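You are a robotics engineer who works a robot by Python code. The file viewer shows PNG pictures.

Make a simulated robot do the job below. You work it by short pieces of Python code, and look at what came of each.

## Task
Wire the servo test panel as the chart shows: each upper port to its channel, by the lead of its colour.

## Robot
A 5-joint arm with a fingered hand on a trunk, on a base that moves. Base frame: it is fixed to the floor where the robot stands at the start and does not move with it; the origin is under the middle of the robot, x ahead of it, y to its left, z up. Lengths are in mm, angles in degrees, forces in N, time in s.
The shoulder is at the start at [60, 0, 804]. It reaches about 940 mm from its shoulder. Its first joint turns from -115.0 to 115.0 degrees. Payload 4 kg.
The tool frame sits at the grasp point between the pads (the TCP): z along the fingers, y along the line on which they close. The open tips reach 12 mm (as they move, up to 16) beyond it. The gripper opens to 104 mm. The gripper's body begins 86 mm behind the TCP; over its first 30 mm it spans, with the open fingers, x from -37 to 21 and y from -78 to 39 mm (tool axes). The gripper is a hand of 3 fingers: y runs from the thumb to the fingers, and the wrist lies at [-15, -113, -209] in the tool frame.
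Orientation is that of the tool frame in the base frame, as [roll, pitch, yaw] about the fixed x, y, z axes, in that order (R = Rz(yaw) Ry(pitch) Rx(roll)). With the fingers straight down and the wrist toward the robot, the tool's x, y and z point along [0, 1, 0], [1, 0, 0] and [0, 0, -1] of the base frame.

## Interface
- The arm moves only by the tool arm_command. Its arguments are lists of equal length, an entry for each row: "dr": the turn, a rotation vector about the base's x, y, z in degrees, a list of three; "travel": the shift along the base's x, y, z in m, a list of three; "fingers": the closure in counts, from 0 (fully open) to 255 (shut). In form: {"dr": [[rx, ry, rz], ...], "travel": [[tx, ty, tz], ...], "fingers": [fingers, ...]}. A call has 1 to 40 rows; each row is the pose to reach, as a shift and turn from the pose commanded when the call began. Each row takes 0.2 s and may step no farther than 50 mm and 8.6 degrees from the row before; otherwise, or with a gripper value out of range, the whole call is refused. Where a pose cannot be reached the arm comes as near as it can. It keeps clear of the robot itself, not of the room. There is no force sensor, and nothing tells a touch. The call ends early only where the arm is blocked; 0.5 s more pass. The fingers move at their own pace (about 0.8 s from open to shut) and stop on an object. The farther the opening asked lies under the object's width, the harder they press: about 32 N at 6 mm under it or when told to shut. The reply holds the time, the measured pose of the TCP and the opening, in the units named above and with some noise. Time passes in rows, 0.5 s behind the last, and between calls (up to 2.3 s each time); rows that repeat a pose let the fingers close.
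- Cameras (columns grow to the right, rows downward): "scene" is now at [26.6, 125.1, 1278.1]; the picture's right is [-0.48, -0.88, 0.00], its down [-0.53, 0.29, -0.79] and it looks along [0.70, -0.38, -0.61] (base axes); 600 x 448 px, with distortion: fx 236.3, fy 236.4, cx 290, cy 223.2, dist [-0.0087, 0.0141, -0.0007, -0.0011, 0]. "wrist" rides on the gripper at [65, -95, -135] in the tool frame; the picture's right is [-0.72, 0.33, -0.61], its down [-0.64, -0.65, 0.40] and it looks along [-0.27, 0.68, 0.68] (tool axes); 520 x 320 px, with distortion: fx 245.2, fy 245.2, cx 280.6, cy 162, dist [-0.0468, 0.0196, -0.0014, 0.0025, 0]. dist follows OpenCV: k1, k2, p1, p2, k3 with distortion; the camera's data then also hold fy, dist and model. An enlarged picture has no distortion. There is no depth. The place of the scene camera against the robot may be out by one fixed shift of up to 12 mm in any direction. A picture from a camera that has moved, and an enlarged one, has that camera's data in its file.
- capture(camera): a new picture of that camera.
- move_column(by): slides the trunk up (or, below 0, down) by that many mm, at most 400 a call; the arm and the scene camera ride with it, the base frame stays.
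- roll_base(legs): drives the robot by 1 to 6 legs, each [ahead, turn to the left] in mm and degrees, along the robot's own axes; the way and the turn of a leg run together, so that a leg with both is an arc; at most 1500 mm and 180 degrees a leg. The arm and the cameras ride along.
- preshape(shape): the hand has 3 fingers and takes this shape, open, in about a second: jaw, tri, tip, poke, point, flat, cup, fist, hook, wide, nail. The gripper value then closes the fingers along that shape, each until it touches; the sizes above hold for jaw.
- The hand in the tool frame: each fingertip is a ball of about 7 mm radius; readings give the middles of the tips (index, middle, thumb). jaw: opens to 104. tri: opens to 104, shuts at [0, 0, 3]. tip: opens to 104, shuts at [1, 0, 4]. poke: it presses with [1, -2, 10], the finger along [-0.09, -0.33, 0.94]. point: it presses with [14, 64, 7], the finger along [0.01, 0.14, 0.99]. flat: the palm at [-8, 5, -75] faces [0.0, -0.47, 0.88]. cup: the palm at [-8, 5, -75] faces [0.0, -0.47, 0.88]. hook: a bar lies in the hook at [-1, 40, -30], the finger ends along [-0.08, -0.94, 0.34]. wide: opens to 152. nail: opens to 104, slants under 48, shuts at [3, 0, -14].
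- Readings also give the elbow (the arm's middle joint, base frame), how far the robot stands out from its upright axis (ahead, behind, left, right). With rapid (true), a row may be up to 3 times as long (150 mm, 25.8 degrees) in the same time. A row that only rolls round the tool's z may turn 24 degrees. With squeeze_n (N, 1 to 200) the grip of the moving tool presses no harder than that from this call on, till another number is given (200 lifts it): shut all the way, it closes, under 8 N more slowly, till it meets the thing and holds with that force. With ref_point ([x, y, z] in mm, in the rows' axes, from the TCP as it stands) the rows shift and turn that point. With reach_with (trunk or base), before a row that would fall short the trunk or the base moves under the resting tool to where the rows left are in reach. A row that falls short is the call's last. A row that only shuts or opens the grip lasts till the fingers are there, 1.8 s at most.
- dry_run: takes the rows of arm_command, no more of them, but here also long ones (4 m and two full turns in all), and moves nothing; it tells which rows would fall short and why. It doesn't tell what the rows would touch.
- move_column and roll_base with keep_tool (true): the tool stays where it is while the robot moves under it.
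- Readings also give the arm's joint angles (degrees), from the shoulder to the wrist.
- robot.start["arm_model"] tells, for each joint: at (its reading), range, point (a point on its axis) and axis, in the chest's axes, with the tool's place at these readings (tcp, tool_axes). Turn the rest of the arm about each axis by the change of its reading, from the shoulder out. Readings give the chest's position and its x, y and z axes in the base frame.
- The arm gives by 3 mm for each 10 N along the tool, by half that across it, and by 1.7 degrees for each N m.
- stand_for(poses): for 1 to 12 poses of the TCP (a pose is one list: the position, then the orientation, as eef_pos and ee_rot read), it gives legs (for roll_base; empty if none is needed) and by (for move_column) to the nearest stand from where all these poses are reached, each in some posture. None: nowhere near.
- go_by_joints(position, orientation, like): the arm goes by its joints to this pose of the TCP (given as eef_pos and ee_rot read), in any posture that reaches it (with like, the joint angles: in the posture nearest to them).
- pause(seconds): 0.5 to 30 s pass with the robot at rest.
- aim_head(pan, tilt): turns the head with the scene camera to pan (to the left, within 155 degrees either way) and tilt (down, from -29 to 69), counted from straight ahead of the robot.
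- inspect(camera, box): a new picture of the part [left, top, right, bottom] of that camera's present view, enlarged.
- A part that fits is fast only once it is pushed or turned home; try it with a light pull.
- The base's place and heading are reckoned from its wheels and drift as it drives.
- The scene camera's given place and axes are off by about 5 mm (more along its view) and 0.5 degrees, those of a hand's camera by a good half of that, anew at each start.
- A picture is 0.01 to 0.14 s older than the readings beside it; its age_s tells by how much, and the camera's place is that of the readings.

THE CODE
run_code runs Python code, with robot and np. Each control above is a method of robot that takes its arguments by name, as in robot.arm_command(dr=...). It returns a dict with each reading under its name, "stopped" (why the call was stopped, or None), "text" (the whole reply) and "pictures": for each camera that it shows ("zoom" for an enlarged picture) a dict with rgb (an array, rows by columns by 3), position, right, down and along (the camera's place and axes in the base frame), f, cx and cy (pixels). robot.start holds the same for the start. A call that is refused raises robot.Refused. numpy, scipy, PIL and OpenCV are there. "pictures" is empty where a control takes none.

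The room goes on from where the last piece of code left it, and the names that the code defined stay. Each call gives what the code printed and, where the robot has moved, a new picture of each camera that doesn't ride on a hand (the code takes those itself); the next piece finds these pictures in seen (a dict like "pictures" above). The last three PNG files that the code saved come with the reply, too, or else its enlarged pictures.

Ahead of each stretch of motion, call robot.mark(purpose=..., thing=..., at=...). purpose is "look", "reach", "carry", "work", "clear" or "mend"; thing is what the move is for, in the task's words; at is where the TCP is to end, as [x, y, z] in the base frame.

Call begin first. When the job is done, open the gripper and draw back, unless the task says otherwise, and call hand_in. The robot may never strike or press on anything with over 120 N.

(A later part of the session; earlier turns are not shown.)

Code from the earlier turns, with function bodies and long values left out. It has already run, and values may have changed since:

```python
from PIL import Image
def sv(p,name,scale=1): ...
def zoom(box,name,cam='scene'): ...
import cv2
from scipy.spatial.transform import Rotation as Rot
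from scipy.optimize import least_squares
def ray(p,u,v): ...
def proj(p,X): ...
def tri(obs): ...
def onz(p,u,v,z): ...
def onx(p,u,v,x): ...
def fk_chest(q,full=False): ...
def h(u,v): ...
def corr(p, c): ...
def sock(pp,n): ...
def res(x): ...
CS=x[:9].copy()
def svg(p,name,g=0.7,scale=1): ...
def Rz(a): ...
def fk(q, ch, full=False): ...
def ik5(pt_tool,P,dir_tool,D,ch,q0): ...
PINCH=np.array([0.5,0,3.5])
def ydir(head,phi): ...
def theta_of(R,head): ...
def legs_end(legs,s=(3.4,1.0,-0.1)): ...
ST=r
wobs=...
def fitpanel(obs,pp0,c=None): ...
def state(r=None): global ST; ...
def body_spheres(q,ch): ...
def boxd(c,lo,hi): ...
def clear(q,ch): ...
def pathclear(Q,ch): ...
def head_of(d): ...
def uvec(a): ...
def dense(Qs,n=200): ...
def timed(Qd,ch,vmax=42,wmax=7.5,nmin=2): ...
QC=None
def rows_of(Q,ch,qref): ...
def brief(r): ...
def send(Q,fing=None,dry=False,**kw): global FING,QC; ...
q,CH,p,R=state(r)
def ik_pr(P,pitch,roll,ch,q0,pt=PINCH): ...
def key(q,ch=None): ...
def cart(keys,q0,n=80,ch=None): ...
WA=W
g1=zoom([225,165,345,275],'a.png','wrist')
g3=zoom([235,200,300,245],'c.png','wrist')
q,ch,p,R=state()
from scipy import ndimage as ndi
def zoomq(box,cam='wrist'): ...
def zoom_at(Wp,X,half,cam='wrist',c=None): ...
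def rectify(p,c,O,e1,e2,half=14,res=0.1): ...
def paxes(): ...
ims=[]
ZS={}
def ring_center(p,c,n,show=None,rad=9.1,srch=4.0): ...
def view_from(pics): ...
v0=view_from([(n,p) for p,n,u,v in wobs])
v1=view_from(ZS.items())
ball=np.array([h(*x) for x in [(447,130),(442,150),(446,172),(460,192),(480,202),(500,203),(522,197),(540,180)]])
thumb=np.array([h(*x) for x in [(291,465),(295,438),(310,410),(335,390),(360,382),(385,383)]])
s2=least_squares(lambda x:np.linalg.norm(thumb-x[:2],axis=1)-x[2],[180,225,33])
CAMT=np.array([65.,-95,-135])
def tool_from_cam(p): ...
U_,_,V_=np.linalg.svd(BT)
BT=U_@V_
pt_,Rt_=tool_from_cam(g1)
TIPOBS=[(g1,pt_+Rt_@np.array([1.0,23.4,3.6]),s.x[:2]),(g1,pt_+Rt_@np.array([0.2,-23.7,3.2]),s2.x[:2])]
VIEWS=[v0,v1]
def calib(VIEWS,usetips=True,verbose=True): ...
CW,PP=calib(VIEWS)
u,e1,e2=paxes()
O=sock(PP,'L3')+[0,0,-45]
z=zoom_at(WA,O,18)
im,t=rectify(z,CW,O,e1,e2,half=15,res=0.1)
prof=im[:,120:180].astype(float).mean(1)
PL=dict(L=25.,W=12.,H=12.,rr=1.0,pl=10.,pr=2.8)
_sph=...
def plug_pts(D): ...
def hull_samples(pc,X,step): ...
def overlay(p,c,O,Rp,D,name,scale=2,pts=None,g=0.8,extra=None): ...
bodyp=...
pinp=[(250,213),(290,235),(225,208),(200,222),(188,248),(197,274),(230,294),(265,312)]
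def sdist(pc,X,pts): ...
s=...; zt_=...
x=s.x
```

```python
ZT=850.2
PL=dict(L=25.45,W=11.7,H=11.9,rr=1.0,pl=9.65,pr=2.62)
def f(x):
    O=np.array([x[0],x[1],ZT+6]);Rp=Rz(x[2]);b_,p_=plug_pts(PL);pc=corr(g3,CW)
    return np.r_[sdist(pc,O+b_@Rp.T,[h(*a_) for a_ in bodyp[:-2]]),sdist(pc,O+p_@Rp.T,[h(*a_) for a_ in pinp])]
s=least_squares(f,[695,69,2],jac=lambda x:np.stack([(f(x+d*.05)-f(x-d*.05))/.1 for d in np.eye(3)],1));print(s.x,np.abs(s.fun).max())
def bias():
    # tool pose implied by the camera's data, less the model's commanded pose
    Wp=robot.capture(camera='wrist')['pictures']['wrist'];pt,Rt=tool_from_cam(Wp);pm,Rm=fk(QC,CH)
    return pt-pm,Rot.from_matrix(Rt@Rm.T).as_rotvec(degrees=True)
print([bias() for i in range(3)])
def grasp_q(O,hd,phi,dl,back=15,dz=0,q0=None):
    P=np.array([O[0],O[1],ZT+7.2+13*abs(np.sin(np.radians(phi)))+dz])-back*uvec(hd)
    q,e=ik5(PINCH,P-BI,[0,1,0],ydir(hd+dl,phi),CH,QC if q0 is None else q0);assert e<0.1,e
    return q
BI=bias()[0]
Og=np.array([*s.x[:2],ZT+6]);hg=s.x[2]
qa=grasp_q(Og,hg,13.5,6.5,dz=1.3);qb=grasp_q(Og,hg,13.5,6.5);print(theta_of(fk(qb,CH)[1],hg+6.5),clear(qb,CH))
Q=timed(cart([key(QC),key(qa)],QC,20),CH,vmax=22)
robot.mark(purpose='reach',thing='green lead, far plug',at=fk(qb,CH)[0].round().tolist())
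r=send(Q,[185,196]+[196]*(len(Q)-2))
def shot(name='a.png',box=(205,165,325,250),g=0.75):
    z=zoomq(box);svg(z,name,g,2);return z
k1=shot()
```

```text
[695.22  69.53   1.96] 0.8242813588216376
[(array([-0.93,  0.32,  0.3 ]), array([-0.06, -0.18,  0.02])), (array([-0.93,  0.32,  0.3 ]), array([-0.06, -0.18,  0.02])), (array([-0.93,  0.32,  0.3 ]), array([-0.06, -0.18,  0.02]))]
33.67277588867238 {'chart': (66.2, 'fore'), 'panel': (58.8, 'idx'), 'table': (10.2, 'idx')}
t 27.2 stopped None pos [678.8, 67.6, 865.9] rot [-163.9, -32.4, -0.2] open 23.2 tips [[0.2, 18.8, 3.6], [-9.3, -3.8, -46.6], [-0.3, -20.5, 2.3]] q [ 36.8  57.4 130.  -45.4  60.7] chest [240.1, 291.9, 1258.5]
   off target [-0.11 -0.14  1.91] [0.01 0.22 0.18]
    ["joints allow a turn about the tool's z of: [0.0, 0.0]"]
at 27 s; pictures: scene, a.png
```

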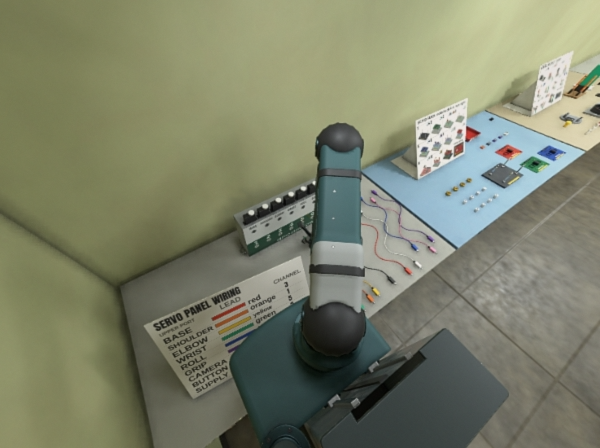

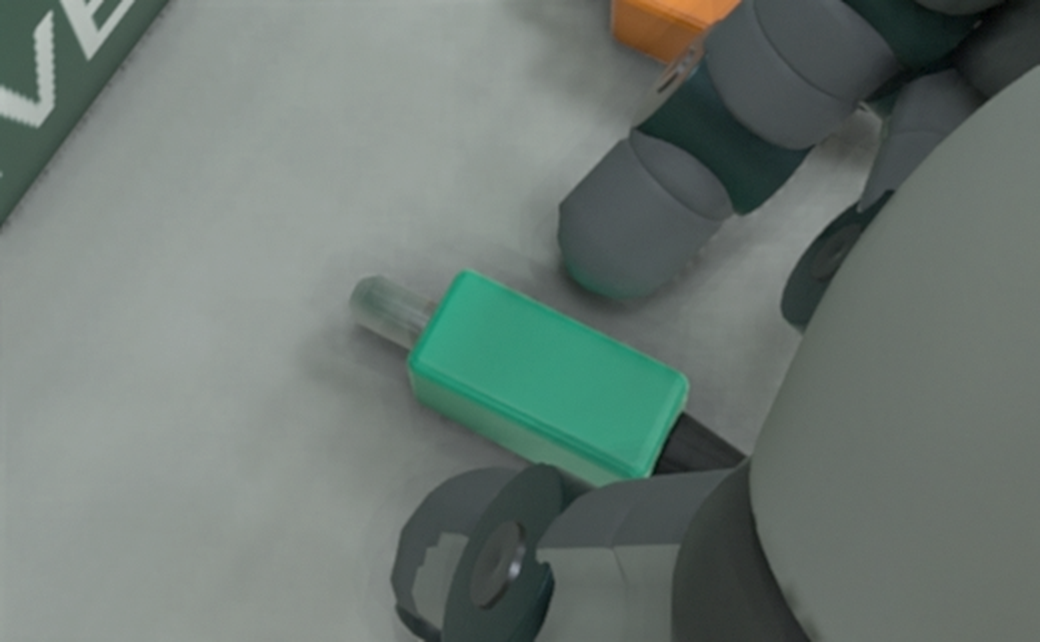

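```python
def inpoly(H_,pt): return cv2.pointPolygonTest(H_.astype(np.float32),(float(pt[0]),float(pt[1])),True)
THUMB_OCC=None
def occ_mask(p,pts,occ):
    # occ: list of polygons in normalised camera coordinates
    if not occ: return np.zeros(len(pts),bool)
    n=(np.array(pts)-[p['cx'],p['cy']])/p['f']*1000
    return np.array([any(inpoly(o,x)>-3 for o in occ) for x in n])
def poly_from(p,pts2x): return (np.array([h(*a_) for a_ in pts2x])-[p['cx'],p['cy']])/p['f']*1000
def fit_plug(p,c,posef,x0,sig,occ=None,srch=(14,8,5,3,3),xm=None,D=None):
    D=D or PL;pc=corr(p,c);B_,P_=plug_pts(D)
    lab=cv2.cvtColor(p['rgb'],cv2.COLOR_RGB2LAB).astype(float)
    lab=np.stack([ndi.gaussian_filter(lab[...,i],0.8) for i in range(3)],-1)*[0.7,1.3,1.3]
    x=np.array(x0,float);xm=np.array(x0 if xm is None else xm,float);sc=p['f']/1000.
    H_,W_=p['rgb'].shape[:2]
    for sr in srch:
        O,Rp=posef(x);sb,Hb=hull_samples(pc,O+B_@Rp.T,3.0*sc);sp,Hp=hull_samples(pc,O+P_@Rp.T,2.0*sc)
        boot=O+np.array([[-D['L']-a_,3.8*np.cos(b_),3.8*np.sin(b_)] for a_ in (0,8) for b_ in np.linspace(0,6.28,12)])@Rp.T
        Hbo=cv2.convexHull(proj(pc,boot).astype(np.float32))[:,0]
        M=[]
        for S_,X_,isb in ((sb,B_,1),(sp,P_,0)):
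            oc=occ_mask(p,[s_[3] for s_ in S_],occ)
            for (i,j,w,pt,n),o_ in zip(S_,oc):
                if o_ or not(4<pt[0]<W_-5 and 4<pt[1]<H_-5): continue
                if isb and (inpoly(Hp,pt)>-2 or inpoly(Hbo,pt)>-2): continue
                if not isb and inpoly(Hb,pt)>-3: continue
                t=np.arange(-sr*sc-1,sr*sc+1.01,0.25);xy=pt+t[:,None]*n
                pr=np.stack([ndi.map_coordinates(lab[...,k],[xy[:,1],xy[:,0]],order=1,mode='nearest') for k in range(3)],1)
                g=np.linalg.norm(np.gradient(pr,axis=0),axis=1)*4
                gw=g*np.exp(-0.5*(t/(sr*sc*0.9+1))**2);k=gw.argmax()
                if g[k]<1.8 or k in(0,len(t)-1): continue
                lo,hi=max(0,k-5),min(len(t),k+6);ww=np.clip(g[lo:hi]-0.7*g[k],0,None)
                M.append((X_[i]*(1-w)+X_[j]*w,pt+n*(ww*t[lo:hi]).sum()/ww.sum(),n))
        X_=np.array([m[0] for m in M]);T_=np.array([m[1] for m in M]);N_=np.array([m[2] for m in M])
        def f(x):
            O,Rp=posef(x);e=((proj(pc,O+X_@Rp.T)-T_)*N_).sum(1);s_=max(0.6,sr*0.25)*sc
            return np.r_[np.sign(e)*np.sqrt(np.log1p((e/s_)**2))*0.8,(x-xm)/sig]
        s=least_squares(f,x,x_scale=sig);x=s.x
    O,Rp=posef(x);e=((proj(pc,O+X_@Rp.T)-T_)*N_).sum(1)
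    sd=np.sqrt(np.diag(np.linalg.inv(s.jac.T@s.jac)))
    return dict(x=x,O=O,R=Rp,pts=T_,n=len(e),inl=int((np.abs(e)<sc).sum()),sd=sd,cov=np.linalg.inv(s.jac.T@s.jac))
def tablepose(x): return np.array(x[:3]),Rz(x[3])
occ=[poly_from(k1,[(385,580),(400,520),(440,478),(480,462),(545,460),(595,482),(745,458),(900,400),(900,640),(385,640)])]
F=fit_plug(k1,CW,tablepose,[*Og,hg],np.array([3,3,6,4.]),occ)
print(F['x'],F['sd'],F['n'],F['inl']);overlay(k1,CW,F['O'],F['R'],PL,'a.png',pts=F['pts'])
occ3=[poly_from(g3,[(200,640),(225,550),(300,465),(400,432),(500,450),(595,492),(860,450),(1000,400),(1000,640)])]
F3=fit_plug(g3,CW,tablepose,[*Og,hg],np.array([3,3,6,4.]),occ3);print(F3['x'],F3['sd'],F3['n'],F3['inl'])
pt,Rt=tool_from_cam(k1);print('index centre',pt+Rt@np.array(ST['fingertips'][0]),'thumb',pt+Rt@np.array(ST['fingertips'][2]))
print(qa,bias(),fk(state()[0],CH)[0]-fk(qa,CH)[0])
```

```text
[696.37  69.26 855.68   2.16] [0.12 0.13 0.43 0.12] 137 134
[695.45  69.34 855.54   2.2 ] [0.18 0.19 0.77 0.17] 102 102
index centre [683.83  51.   858.46] thumb [677.07  88.44 868.39]
[ 36.76  57.73 129.93 -45.78  60.85] (array([0.17, 0.35, 1.65]), array([-0.07,  0.11,  0.09])) [ 0.07 -0.47  1.38]
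at 27 s; pictures: a.png
```

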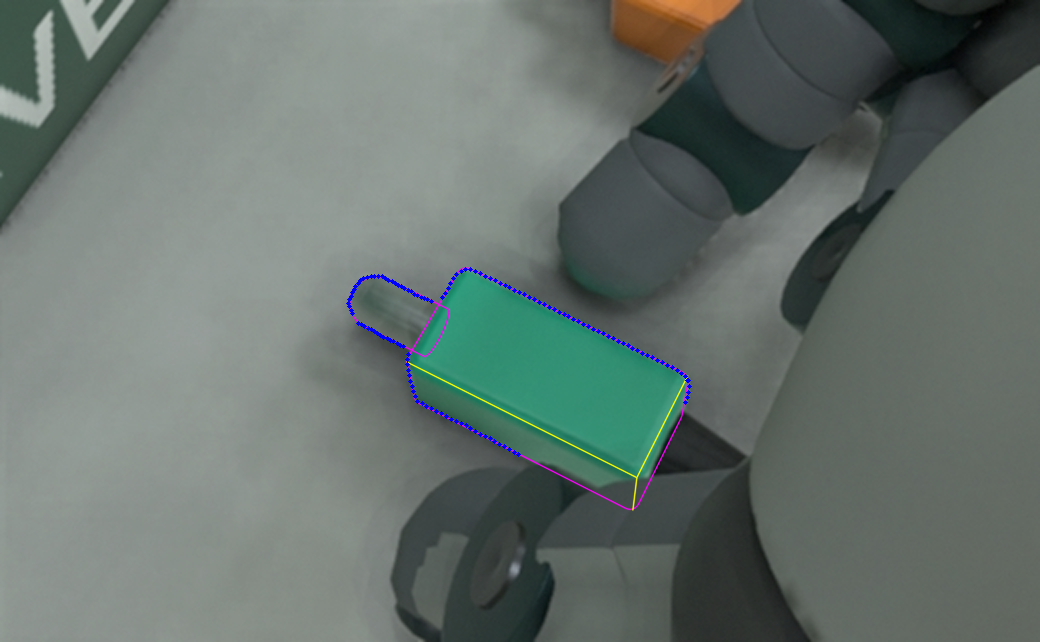

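```python
robot.mark(purpose='reach',thing='green lead, far plug (pinch)',at=fk(QC,CH)[0].round().tolist())
r=send([QC]*3,[212,230,255])
k2=shot()
```

```text
t 28.5 stopped None pos [678.6, 67.6, 865.5] rot [-163.8, -32.4, -0.3] open 13.1 tips [[3.3, 6.2, 1.1], [-9.3, -3.9, -56.2], [2.2, -6.9, -0.2]] q [ 36.8  57.5 129.9 -45.3  60.7] chest [240.0, 291.9, 1258.4]
   off target [-0.31 -0.14  1.51] [0.09 0.22 0.14]
    ["joints allow a turn about the tool's z of: [0.0, 0.0]"]
at 28 s; pictures: scene, a.png
```

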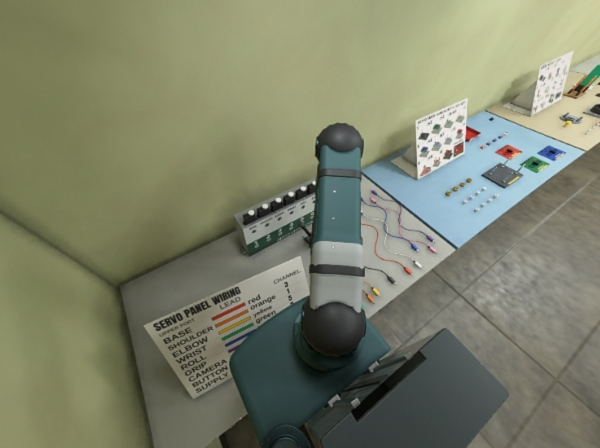

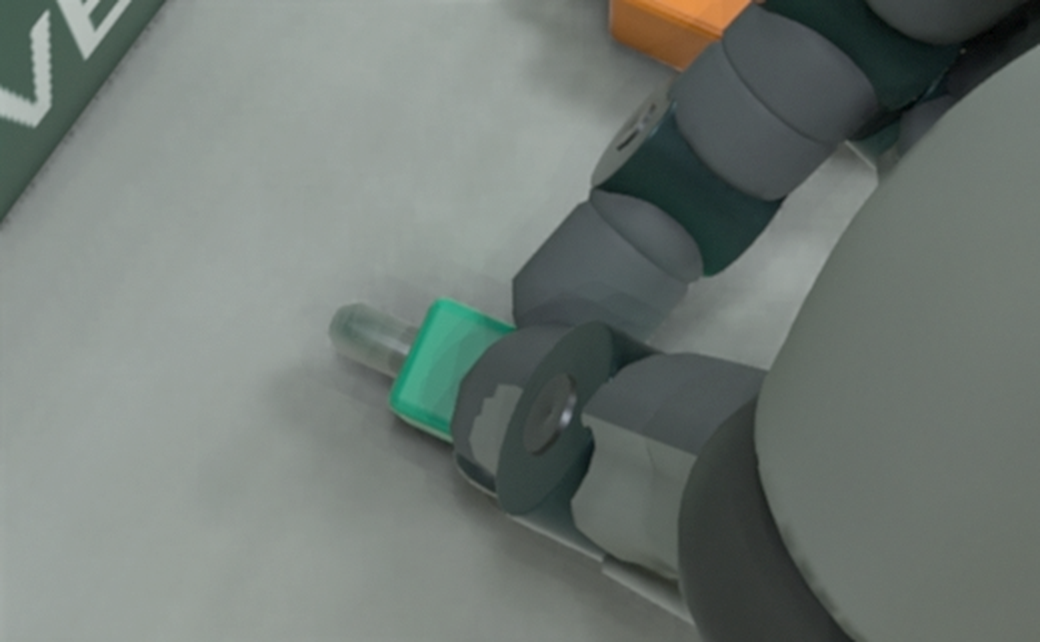

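```python
robot.mark(purpose='mend',thing='green lead, far plug (reopen)',at=fk(QC,CH)[0].round().tolist())
r=send([QC]*2,[225,196])
k3=shot()
F=fit_plug(k3,CW,tablepose,[696,72,855.7,7],np.array([3,3,3,6.]),occ,srch=(30,20,12,6,3,3))
print(F['x'],F['sd'],F['n'],F['inl']);overlay(k3,CW,F['O'],F['R'],PL,'a.png',pts=F['pts'])
pt,Rt=tool_from_cam(k3);print('index centre',pt+Rt@np.array(ST['fingertips'][0]),'thumb',pt+Rt@np.array(ST['fingertips'][2]))
```

```text
t 29.5 stopped None pos [678.8, 67.6, 865.8] rot [-163.9, -32.4, -0.2] open 22.9 tips [[0.3, 18.0, 4.0], [-8.7, -3.6, -47.5], [0.2, -22.5, 2.9]] q [ 36.8  57.4 130.  -45.4  60.7] chest [240.1, 291.8, 1258.4]
   off target [-0.11 -0.14  1.81] [0.01 0.22 0.18]
    ["joints allow a turn about the tool's z of: [0.0, 0.0]"]
[696.63  72.28 855.77   4.42] [0.13 0.14 0.48 0.13] 131 131
index centre [684.08  51.79 858.33] thumb [677.58  90.45 868.56]
at 30 s; pictures: scene, a.png
```

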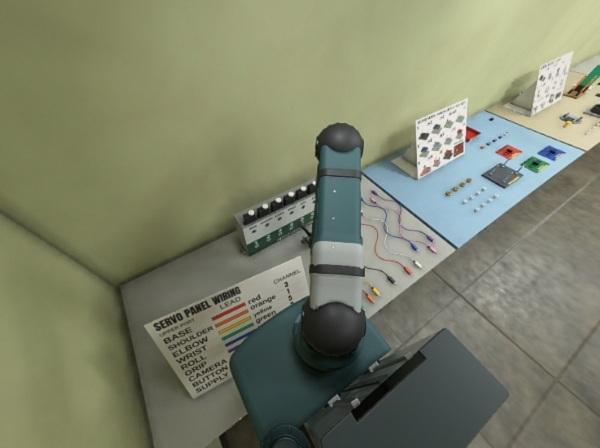

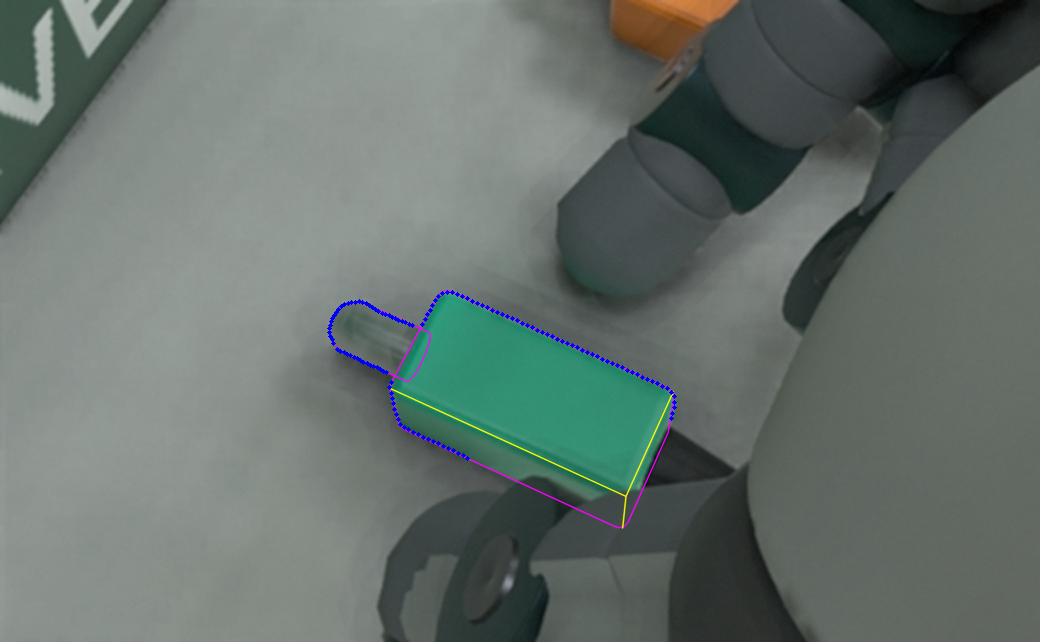

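```python
Og=F['O'].copy();hg=F['x'][3]
def pinch_q(O,hd,phi,dl,z,back=15,q0=None,side=0):
    P=np.array([O[0],O[1],z])-back*uvec(hd)+side*uvec(hd+90)
    q,e=ik5(PINCH,P-BI,[0,1,0],ydir(hd+dl,phi),CH,QC if q0 is None else q0);assert e<0.1,e
    return q
BI=np.array([0.,0.3,1.5])
for phi,dl in ((8,8),(8,9),(9,8),(6,10)):
    qa=pinch_q(Og,hg,phi,dl,858.0,back=16);print(phi,dl,theta_of(fk(qa,CH)[1],hg+dl),clear(qa,CH))
qa=pinch_q(Og,hg,8,9,858.0,back=16)
robot.mark(purpose='mend',thing='green lead, far plug (pinch lower)',at=fk(qa,CH)[0].round().tolist())
r=send(timed(cart([key(QC),key(qa)],QC,10),CH,vmax=6,wmax=4),198)
k4=shot()
F=fit_plug(k4,CW,tablepose,F['x'],np.array([3,3,3,6.]),occ,srch=(20,12,6,3,3))
print(F['x'],F['sd'],F['n'],F['inl']);overlay(k4,CW,F['O'],F['R'],PL,'a.png',pts=F['pts'])
pt,Rt=tool_from_cam(k4);print('index centre',pt+Rt@np.array(ST['fingertips'][0]),'thumb',pt+Rt@np.array(ST['fingertips'][2]),bias())
```

```text
8 8 34.86042902241379 {'chart': (57.5, 'fore'), 'panel': (57.1, 'idx'), 'table': (9.9, 'idx')}
8 9 33.415148665582684 {'chart': (59.9, 'fore'), 'panel': (56.0, 'idx'), 'table': (10.2, 'idx')}
9 8 33.7481772757725 {'chart': (60.6, 'fore'), 'panel': (56.7, 'idx'), 'table': (9.5, 'idx')}
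6 10 34.0376704445856 {'chart': (56.3, 'fore'), 'panel': (55.6, 'idx'), 'table': (11.3, 'idx')}
t 30.6 stopped None pos [676.9, 68.5, 864.5] rot [-170.8, -33.4, 8.3] open 24.4 tips [[0.3, 18.0, 4.0], [-8.6, -4.0, -47.7], [0.6, -19.1, 3.3]] q [ 36.7  59.6 130.6 -52.6  54.7] chest [238.7, 292.4, 1257.3]
   off target [-1.59 -1.34  5.38] [-0.25 -0.39 -0.07]
    ["joints allow a turn about the tool's z of: [0.0, 0.0]"]
[695.67  71.92 856.87   4.53] [0.15 0.17 0.44 0.13] 136 131
index centre [683.46  51.58 859.35] thumb [674.89  87.24 864.99] (array([-1.45, -1.87,  5.73]), array([-0.31, -0.53, -0.19]))
at 31 s; pictures: scene, a.png
```

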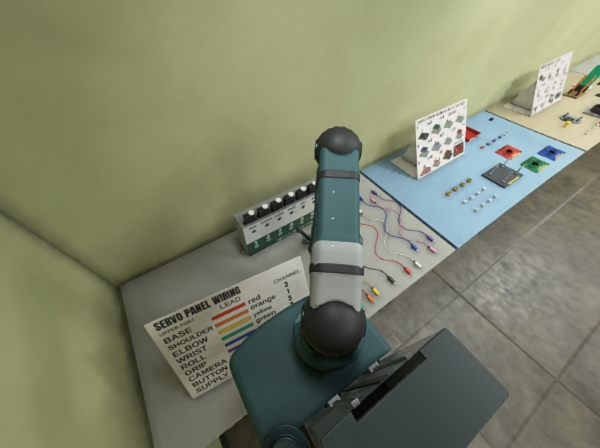

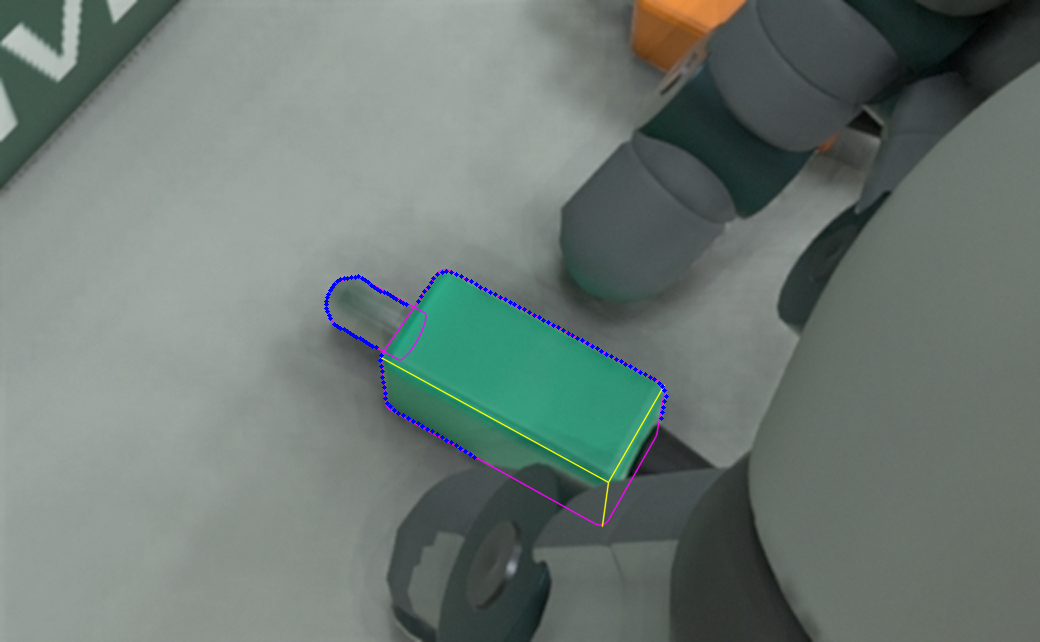

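```python
k=key(QC);k2_=k+[0,0.5,3.6,0,0]
qn,_=ik_pr(k2_[:3],k2_[3],k2_[4],CH,QC)
robot.mark(purpose='mend',thing='green lead, far plug (pinch)',at=fk(qn,CH)[0].round().tolist())
r=send([(QC+qn)/2,qn,qn,qn,qn],[198,205,218,235,255])
k5=shot()
```

```text
t 32.3 stopped None pos [678.3, 69.2, 867.7] rot [-170.4, -33.1, 8.1] open 13.9 tips [[2.7, 6.3, 0.8], [-7.6, -3.1, -57.3], [0.5, -7.1, -0.3]] q [ 36.5  58.9 130.9 -51.8  54.8] chest [239.0, 292.3, 1257.3]
   off target [-0.19 -1.14  4.98] [ 0.04 -0.05 -0.1 ]
    ["joints allow a turn about the tool's z of: [0.0, 0.0]"]
at 32 s; pictures: scene, a.png
```

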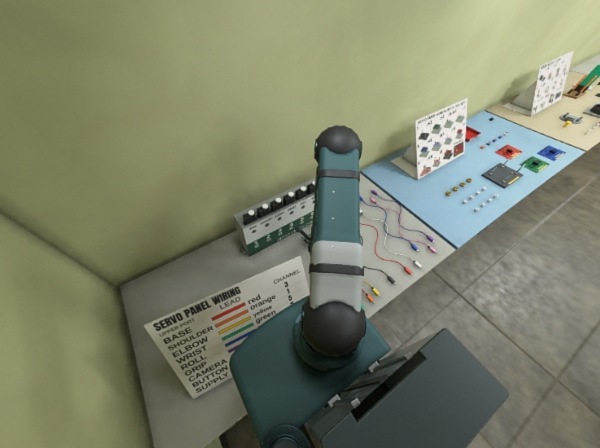

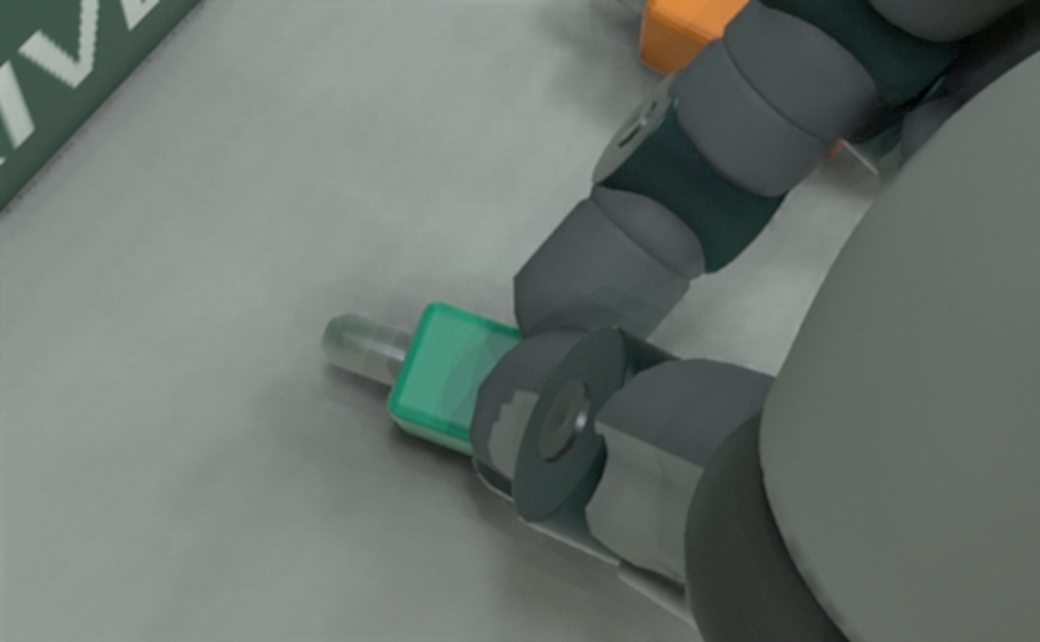

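```python
def freepose(x): return np.array(x[:3]),Rot.from_euler('ZYX',x[3:6],degrees=True).as_matrix()
occ5=[poly_from(k5,[(470,460),(468,420),(485,378),(520,340),(510,280),(600,150),(900,150),(900,640),(470,640)])]
F5=fit_plug(k5,CW,freepose,[696,73,856,12,0,-10],np.array([3,3,3,8,8,15.]),occ5,srch=(30,20,12,6,3,3))
print(F5['x'],F5['sd'],F5['n'],F5['inl'])
pt,Rt=tool_from_cam(k5);T_=np.array([pt+Rt@np.array(t) for t in ST['fingertips']]);print(T_,'in plug frame',(T_-F5['O'])@F5['R'])
overlay(k5,CW,F5['O'],F5['R'],PL,'a.png',pts=F5['pts'],extra=T_)
W=robot.capture(camera='wrist')['pictures']['wrist'];svg(W,'w.png',0.7,2)
S=robot.capture(camera='scene')['pictures']['scene']
z=zoom_at(S,[685,72,860],40,'scene');svg(z,'s.png',0.7,2)
print(r['text'])
```

```text
[695.87  74.54 857.02  14.16   0.01 -14.44] [0.5  0.47 1.42 0.41 0.79 0.82] 94 94
[[682.71  63.24 866.82]
 [642.24  57.16 910.34]
 [677.26  75.63 868.36]] in plug frame [[-15.52  -9.94   7.56]
 [-56.26 -16.9   50.71]
 [-17.78   2.61  12.38]]
t: 32.3
eef_pos: [678.3, 69.2, 867.7]
ee_rot: [-170.4, -33.1, 8.1]
opening: 13.9
shape: tip
fingertips: [[2.7, 6.3, 0.8], [-7.6, -3.1, -57.3], [0.5, -7.1, -0.3]]
joint angles: [36.5, 58.9, 0.0, 130.9, 0.0, -51.8, 54.8]
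elbow: [552.6, 116.5, 1403.4]
joints allow a turn about the tool's z of: [0.0, 0.0]
trunk travel left (down, up): [-773.0, 217.0]
robot x, y, heading: [236.9, 292.5, 1.1]
stands out: [448.0, 286.0, 326.0, 326.0]
chest position: [239.0, 292.3, 1257.3]
chest axes: [[0.9998, 0.0184, 0.0003], [-0.0184, 0.9998, 0.0], [-0.0003, 0.0, 1.0]]
head pan, tilt: [-31.9, 52.0]
at 32 s; pictures: a.png, w.png, s.png
```

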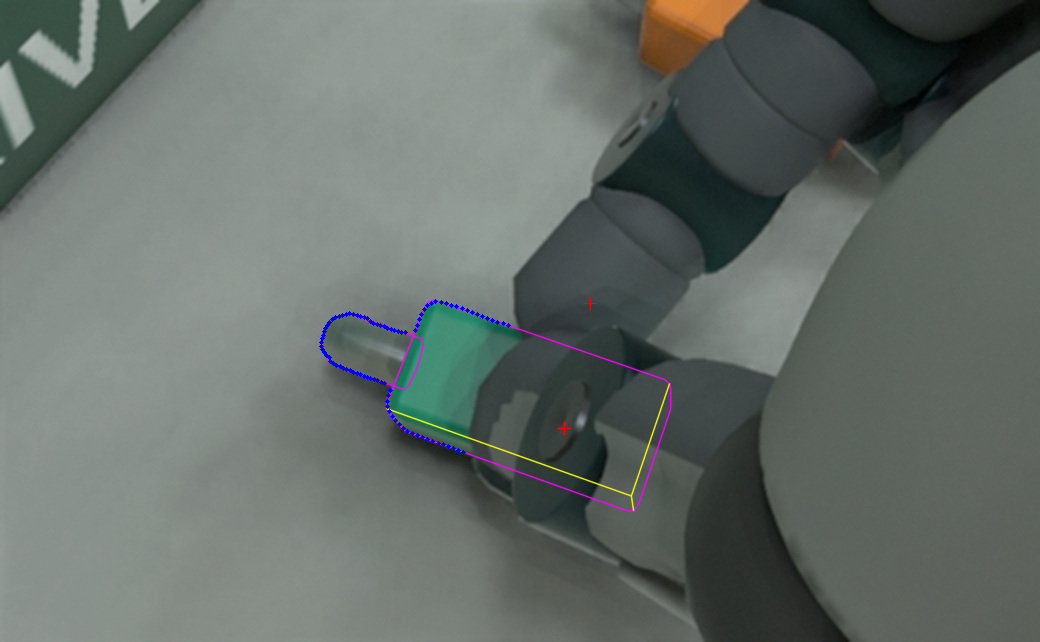

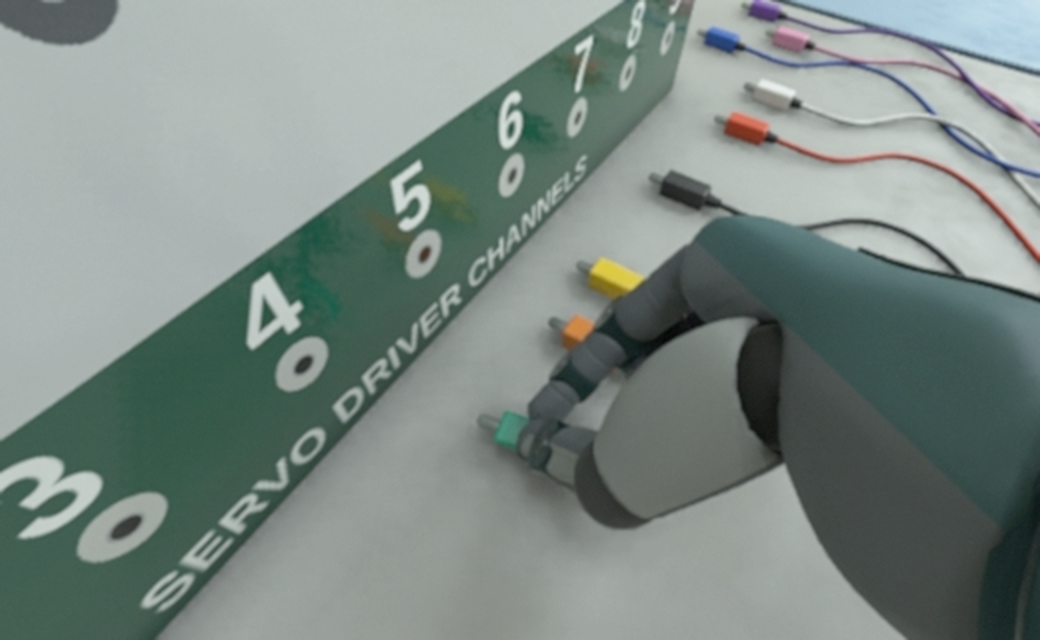

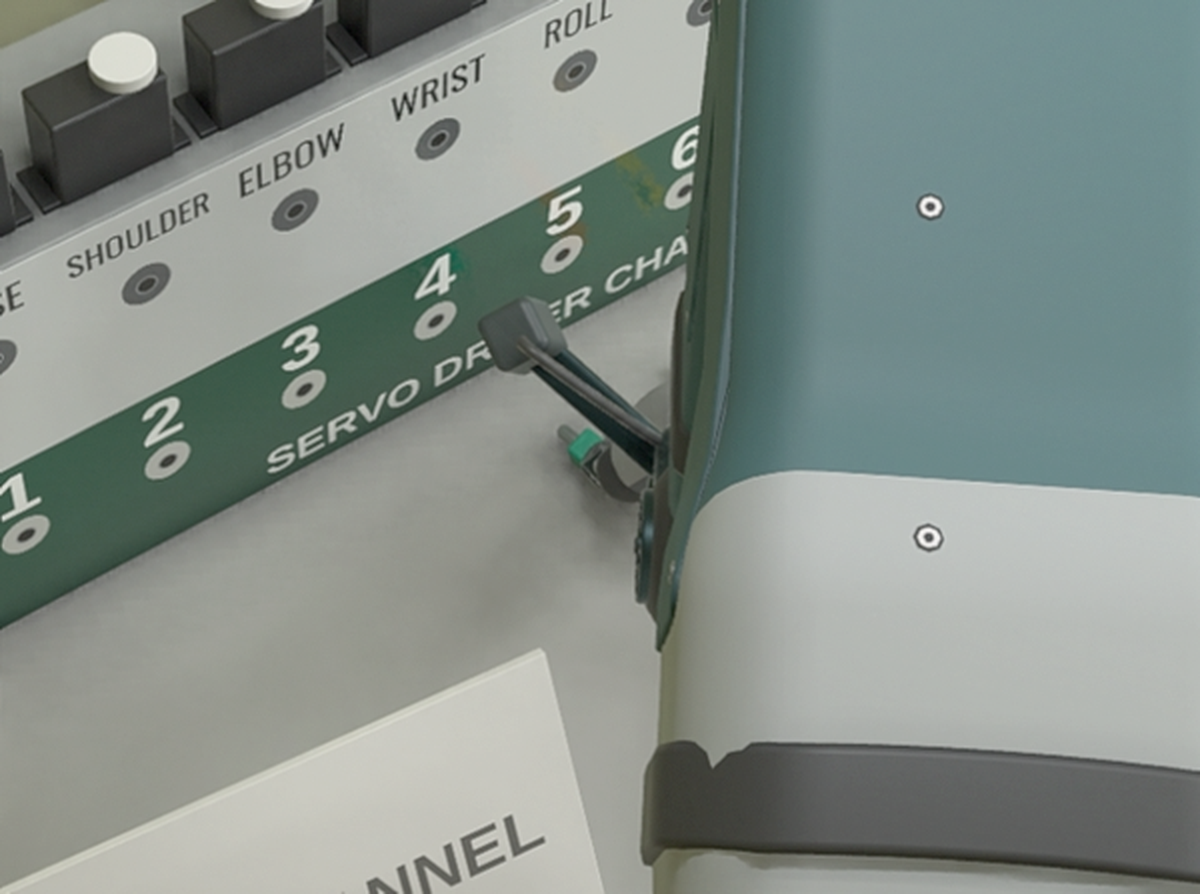

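```python
robot.mark(purpose='mend',thing='green lead, far plug (reopen)',at=fk(QC,CH)[0].round().tolist())
r=send([QC]*2,[225,194])
k6=shot()
F=fit_plug(k6,CW,tablepose,[696,75,856.5,10],np.array([3,3,3,6.]),occ,srch=(30,20,12,6,3,3))
print(F['x'],F['sd'],F['n'],F['inl'])
pt,Rt=tool_from_cam(k6);T_=np.array([pt+Rt@np.array(t) for t in ST['fingertips']]);print(T_,'in plug frame',(T_-F['O'])@F['R'],bias())
overlay(k6,CW,F['O'],F['R'],PL,'a.png',pts=F['pts'],extra=T_)
for phi,dl in ((0,0),(0,5),(0,10),(0,13),(3,8)):
    qa=pinch_q(F['O'],F['x'][3],phi,dl,859.0,back=16);print(phi,dl,theta_of(fk(qa,CH)[1],F['x'][3]+dl),clear(qa,CH))
```

```text
t 33.7 stopped None pos [676.7, 70.3, 865.8] rot [-170.4, -33.1, 8.0] open 24.3 tips [[0.0, 18.7, 3.9], [-8.7, -4.4, -46.8], [-0.2, -21.3, 2.8]] q [ 36.5  59.2 130.8 -51.9  54.8] chest [240.4, 292.4, 1261.0]
   off target [-1.79 -0.04  3.08] [ 0.04 -0.05 -0.2 ]
    ["joints allow a turn about the tool's z of: [0.0, 0.0]"]
[695.55  74.68 856.81  10.43] [0.14 0.15 0.42 0.13] 137 129
[[684.24  53.83 859.5 ]
 [645.93  62.84 899.89]
 [674.37  92.08 865.92]] in plug frame [[-14.9  -18.46   2.69]
 [-50.94  -2.67  43.08]
 [-17.68  20.94   9.11]] (array([-0.51,  0.57,  2.63]), array([ 0.07,  0.  , -0.13]))
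0 0 46.82752578896793 {'chart': (40.5, 'fore'), 'panel': (63.1, 'idx'), 'table': (9.6, 'thumb')}
0 5 37.9331894125743 {'chart': (44.9, 'fore'), 'panel': (57.4, 'idx'), 'table': (11.6, 'thumb')}
0 10 31.09129561614468 {'chart': (51.8, 'fore'), 'panel': (52.2, 'idx'), 'table': (12.9, 'thumb')}
0 13 27.593414044800998 {'chart': (56.3, 'fore'), 'panel': (49.2, 'idx'), 'table': (13.5, 'thumb')}
3 8 31.37042661934542 {'chart': (55.6, 'fore'), 'panel': (53.2, 'idx'), 'table': (14.4, 'thumb')}
at 34 s; pictures: scene, a.png
```

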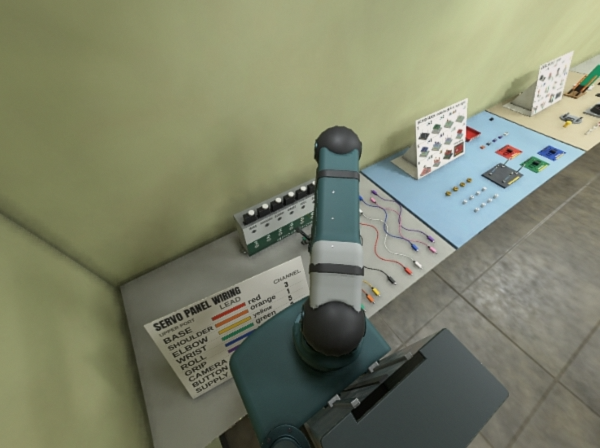

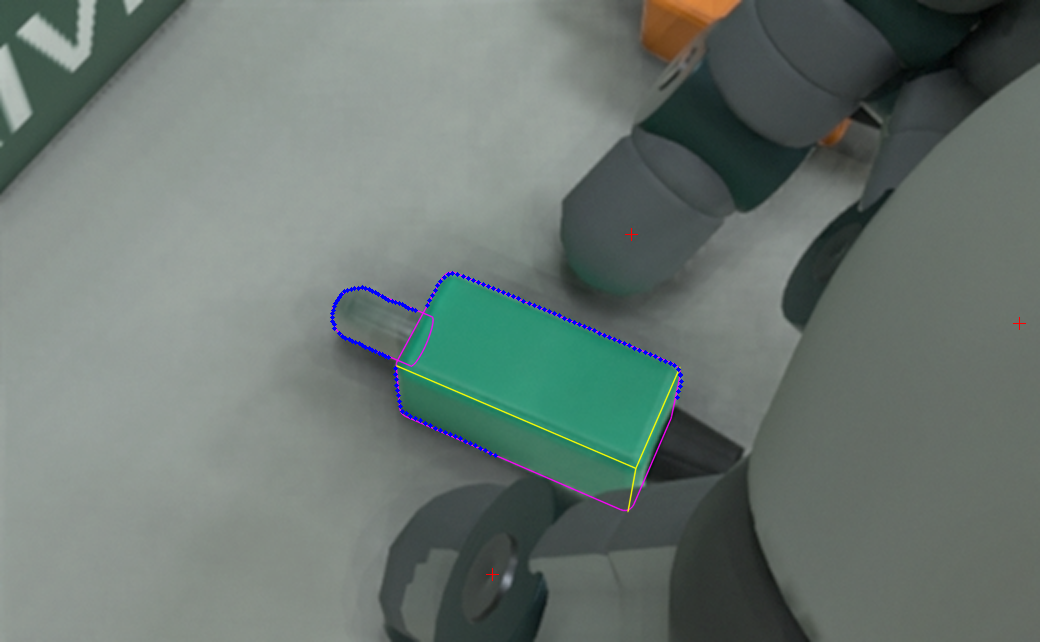

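```python
BI=np.array([-0.3,0.3,0.3])
Og=F['O'].copy();hg=F['x'][3]
qa=pinch_q(Og,hg,-0.5,7,858.3,back=15.5);print(theta_of(fk(qa,CH)[1],hg+7),clear(qa,CH))
robot.mark(purpose='mend',thing='green lead, far plug (level pinch)',at=fk(qa,CH)[0].round().tolist())
r=send(timed(cart([key(QC),key(qa)],QC,10),CH,vmax=6,wmax=4),205)
def look_table(x0,name='a.png',occ_=None,pose=tablepose,sig=(3,3,3,6.)):
    k=shot(name)
    F=fit_plug(k,CW,pose,x0,np.array(sig,float),occ if occ_ is None else occ_,srch=(25,15,10,6,3,3))
    pt,Rt=tool_from_cam(k);T_=np.array([pt+Rt@np.array(t) for t in ST['fingertips']])[[0,2]]
    print('plug',F['x'],F['sd'],F['n'],F['inl'],'\n tips in plug frame',((T_-F['O'])@F['R']).tolist(),'bias',bias())
    overlay(k,CW,F['O'],F['R'],PL,name,pts=F['pts'],extra=T_);F['pic']=k
    return F
F=look_table(F['x'])
```

```text
35.4891813914126 {'chart': (46.6, 'fore'), 'panel': (54.7, 'idx'), 'table': (12.3, 'thumb')}
t 35.1 stopped None pos [678.1, 71.5, 862.1] rot [179.4, -35.5, 17.6] open 21.4 tips [[0.3, 17.5, 3.3], [-8.7, -4.4, -46.8], [0.3, -17.9, 2.5]] q [ 36.3  63.9 131.2 -65.   49.4] chest [240.3, 292.4, 1261.1]
   off target [-0.17  0.63  1.54] [ 0.01 -0.01 -0.18]
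    ["joints allow a turn about the tool's z of: [0.0, 0.0]"]
plug [695.34  72.78 855.66  10.16] [0.16 0.18 0.34 0.14] 138 129 
 tips in plug frame [[-13.221850540148544, -17.335361246473855, 3.3730219184834596], [-18.08578667776707, 17.735120009186105, 3.716096654194871]] bias (array([-0.16, -1.4 ,  0.83]), array([ 0.01, -0.03, -0.13]))
at 35 s; pictures: scene, a.png
```

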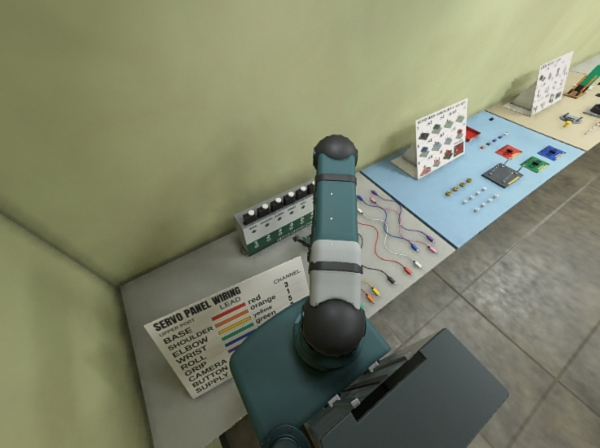

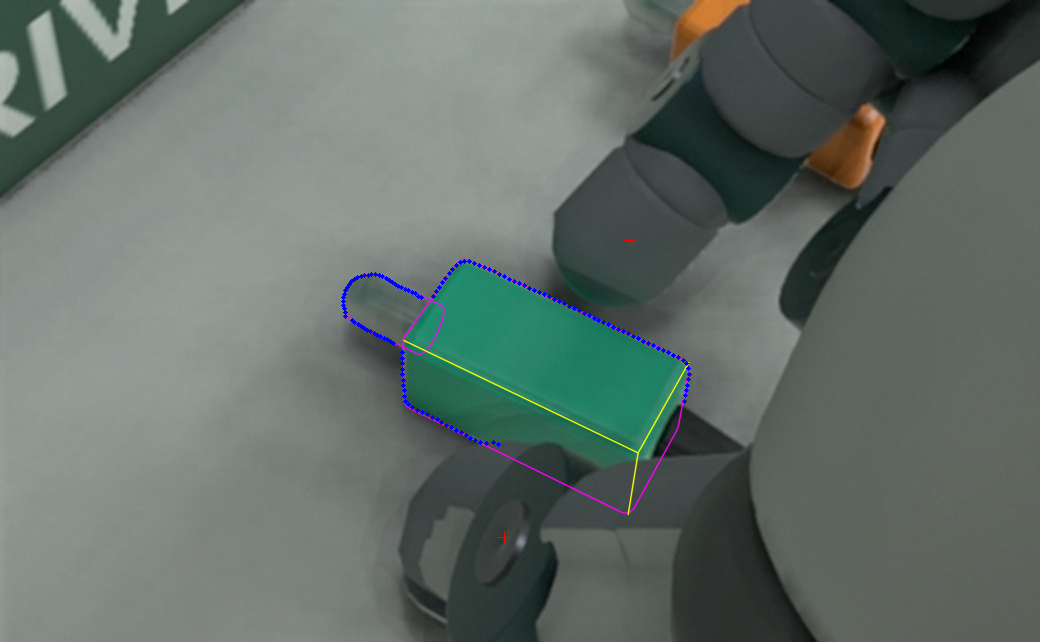

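```python
def shifted(d,q=None,dp=0,dr=0):
    q=QC if q is None else q;k=key(q)+np.r_[d,dp,dr];qn,e=ik_pr(k[:3],k[3],k[4],CH,q);assert e<.05;return qn
qn=shifted([0,0,-1.0])
robot.mark(purpose='mend',thing='green lead, far plug (level pinch)',at=fk(qn,CH)[0].round().tolist())
r=send([qn]*3,[218,235,255],squeeze_n=6)
occH=[poly_from(k5,[(435,560),(432,470),(455,425),(500,400),(560,400),(760,400),(900,400),(900,640),(435,640)]),poly_from(k5,[(525,230),(600,150),(800,150),(720,290),(640,345),(560,335),(525,290)])]
F=look_table([*F['x'],0,0],occ_=occH,pose=freepose,sig=(3,3,3,6,6,10))
```

```text
t 36.5 stopped None pos [677.9, 71.7, 861.6] rot [179.5, -35.5, 17.6] open 14.1 tips [[1.2, 11.7, 3.1], [-8.3, -3.2, -56.1], [0.0, -11.6, 1.4]] q [ 36.3  64.  131.2 -65.   49.5] chest [240.3, 292.5, 1261.1]
   off target [-0.37  0.83  2.04] [ 0.09  0.02 -0.12]
    ["joints allow a turn about the tool's z of: [0.0, 0.0]"]
plug [694.82  74.38 856.39  13.06   0.14  -3.65] [0.19 0.21 0.41 0.47 0.66 0.97] 100 99 
 tips in plug frame [[-13.89048098287037, -12.428207195086632, 1.8757095107783308], [-17.57081828402085, 10.590044469201617, 3.8363099021143987]] bias (array([-0.33, -1.23,  1.26]), array([ 0.04, -0.01, -0.14]))
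at 36 s; pictures: scene, a.png
```

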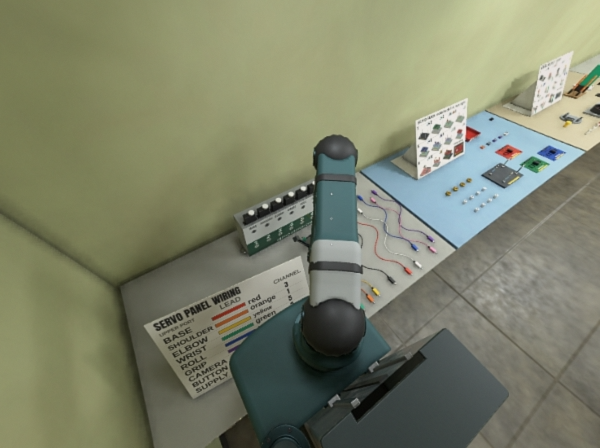

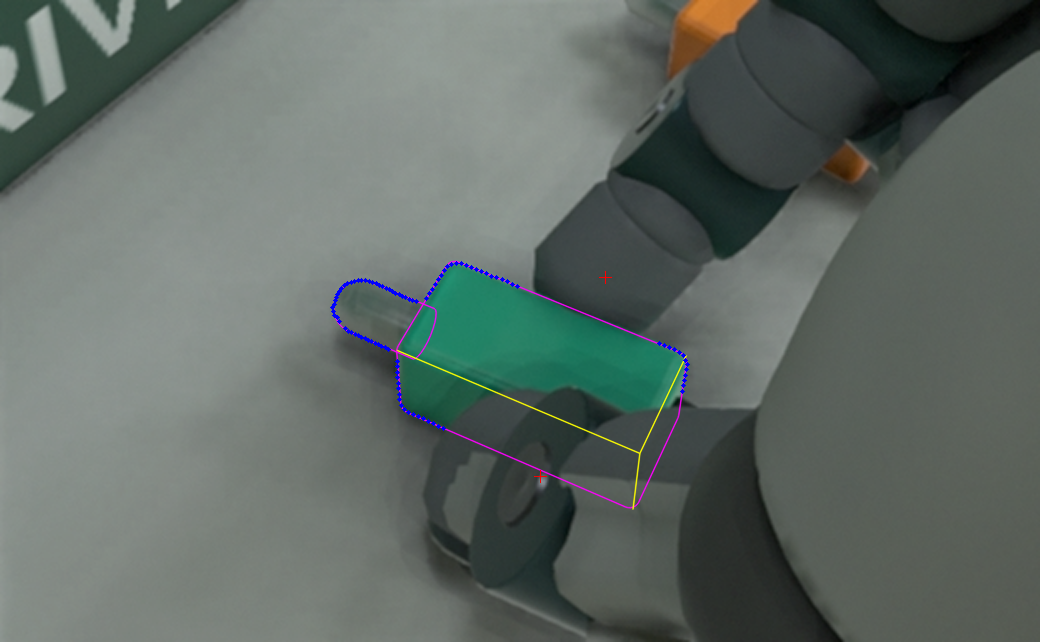

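```python
robot.mark(purpose='carry',thing='green lead, far plug to channel 2',at=[680,80,885])
q1_=shifted([0,0,3]);q2_=shifted([0,1,11]);q3_=shifted([0,3,20])
r=send([QC,q1_,q2_,q3_],255,squeeze_n=15)
F=look_table(F['x']+[0,3,19,0,0,0],occ_=occH,pose=freepose,sig=(3,3,4,6,10,10))
```

```text
t 37.8 stopped None pos [678.1, 75.1, 881.9] rot [179.6, -35.6, 17.8] open 11.7 tips [[1.2, 11.7, 3.1], [-7.9, -1.7, -57.9], [-0.5, -10.8, 1.6]] q [ 36.   60.3 133.9 -64.   49.6] chest [240.5, 292.4, 1261.0]
   off target [-0.18  1.24  2.34] [ 0.2  -0.05 -0.19]
    ["joints allow a turn about the tool's z of: [0.0, 0.0]"]
plug [695.09  78.87 876.71  17.52   0.01  -4.44] [0.16 0.18 0.36 0.44 0.61 0.96] 104 104 
 tips in plug frame [[-14.679004101946804, -11.82484228083703, 2.537269670530041], [-16.952902799253867, 10.60209321623723, 4.341144018791795]] bias (array([ 0.12, -0.13,  2.33]), array([ 0.1 , -0.07, -0.19]))
at 38 s; pictures: scene, a.png
```

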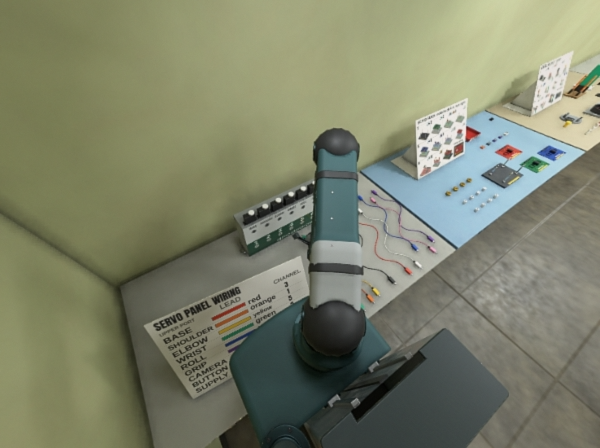

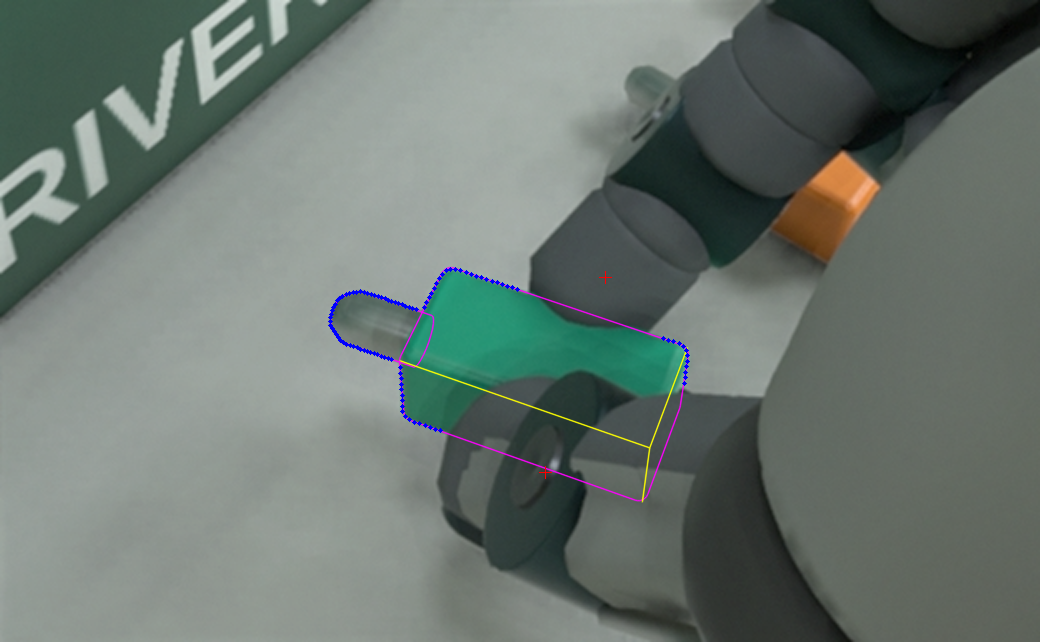

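```python
def inhand(F):
    pt,Rt=tool_from_cam(F['pic']);return Rt.T@(F['O']-pt),Rt.T@F['R']
IH=inhand(F);print(IH[0],IH[1][:,0],theta_of(np.eye(3),0))
def est_bias():
    q,ch,p,R=state();pm,Rm=fk(QC,CH);b=bias()
    return 0.5*(b[0]+p-pm)
def insert_q(n,gap,IH,q0=None,off=np.zeros(3)):
    # pin tip `gap` mm in front of the socket
    u=uvec(PP[3]);tip=IH[0]+PL['pl']*IH[1][:,0]
    q,e=ik5(tip,sock(PP,n)-gap*u-BI+off,IH[1][:,0],u,CH,QC if q0 is None else q0);assert e<0.1,e
    return q
BI=est_bias();print(BI)
qs=insert_q('L1',6,IH);qi=insert_q('L1',-10,IH);print(qs,clear(qs,CH),clear(qi,CH))
k0,k1=key(QC),key(qs);print(k0,k1)
km=np.r_[702,160,903,k0[3]*.3+k1[3]*.7,k0[4]*.35+k1[4]*.65]
Qd=cart([k0,km,k1],QC);print(pathclear(Qd,CH))
qm=Qd[np.argmin([abs(key(x)[1]-165) for x in Qd])];print(qm,clear(qm,CH))
```

```text
[11.19  0.09 14.38] [0.81 0.   0.58] 0.0
[-0.03  0.56  2.34]
[ 16.97  48.68 137.09 -35.07  92.75] {'chart': (21.5, 'fore'), 'panel': (31.9, 'thumb'), 'table': (35.4, 'idx')} {'chart': (37.3, 'fore'), 'panel': (15.9, 'thumb'), 'table': (35.2, 'idx')}
[680.61  74.58 877.   130.16  49.43] [707.3  214.89 898.72 150.7   92.75]
{'chart': (19.5, 'fore'), 'panel': (31.9, 'thumb'), 'table': (31.3, 'thumb')}
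[ 24.17  49.55 137.26 -41.7   78.87] {'chart': (21.5, 'fore'), 'panel': (35.4, 'idx'), 'table': (45.4, 'idx')}
at 38 s; pictures: none, as the robot has not moved
```

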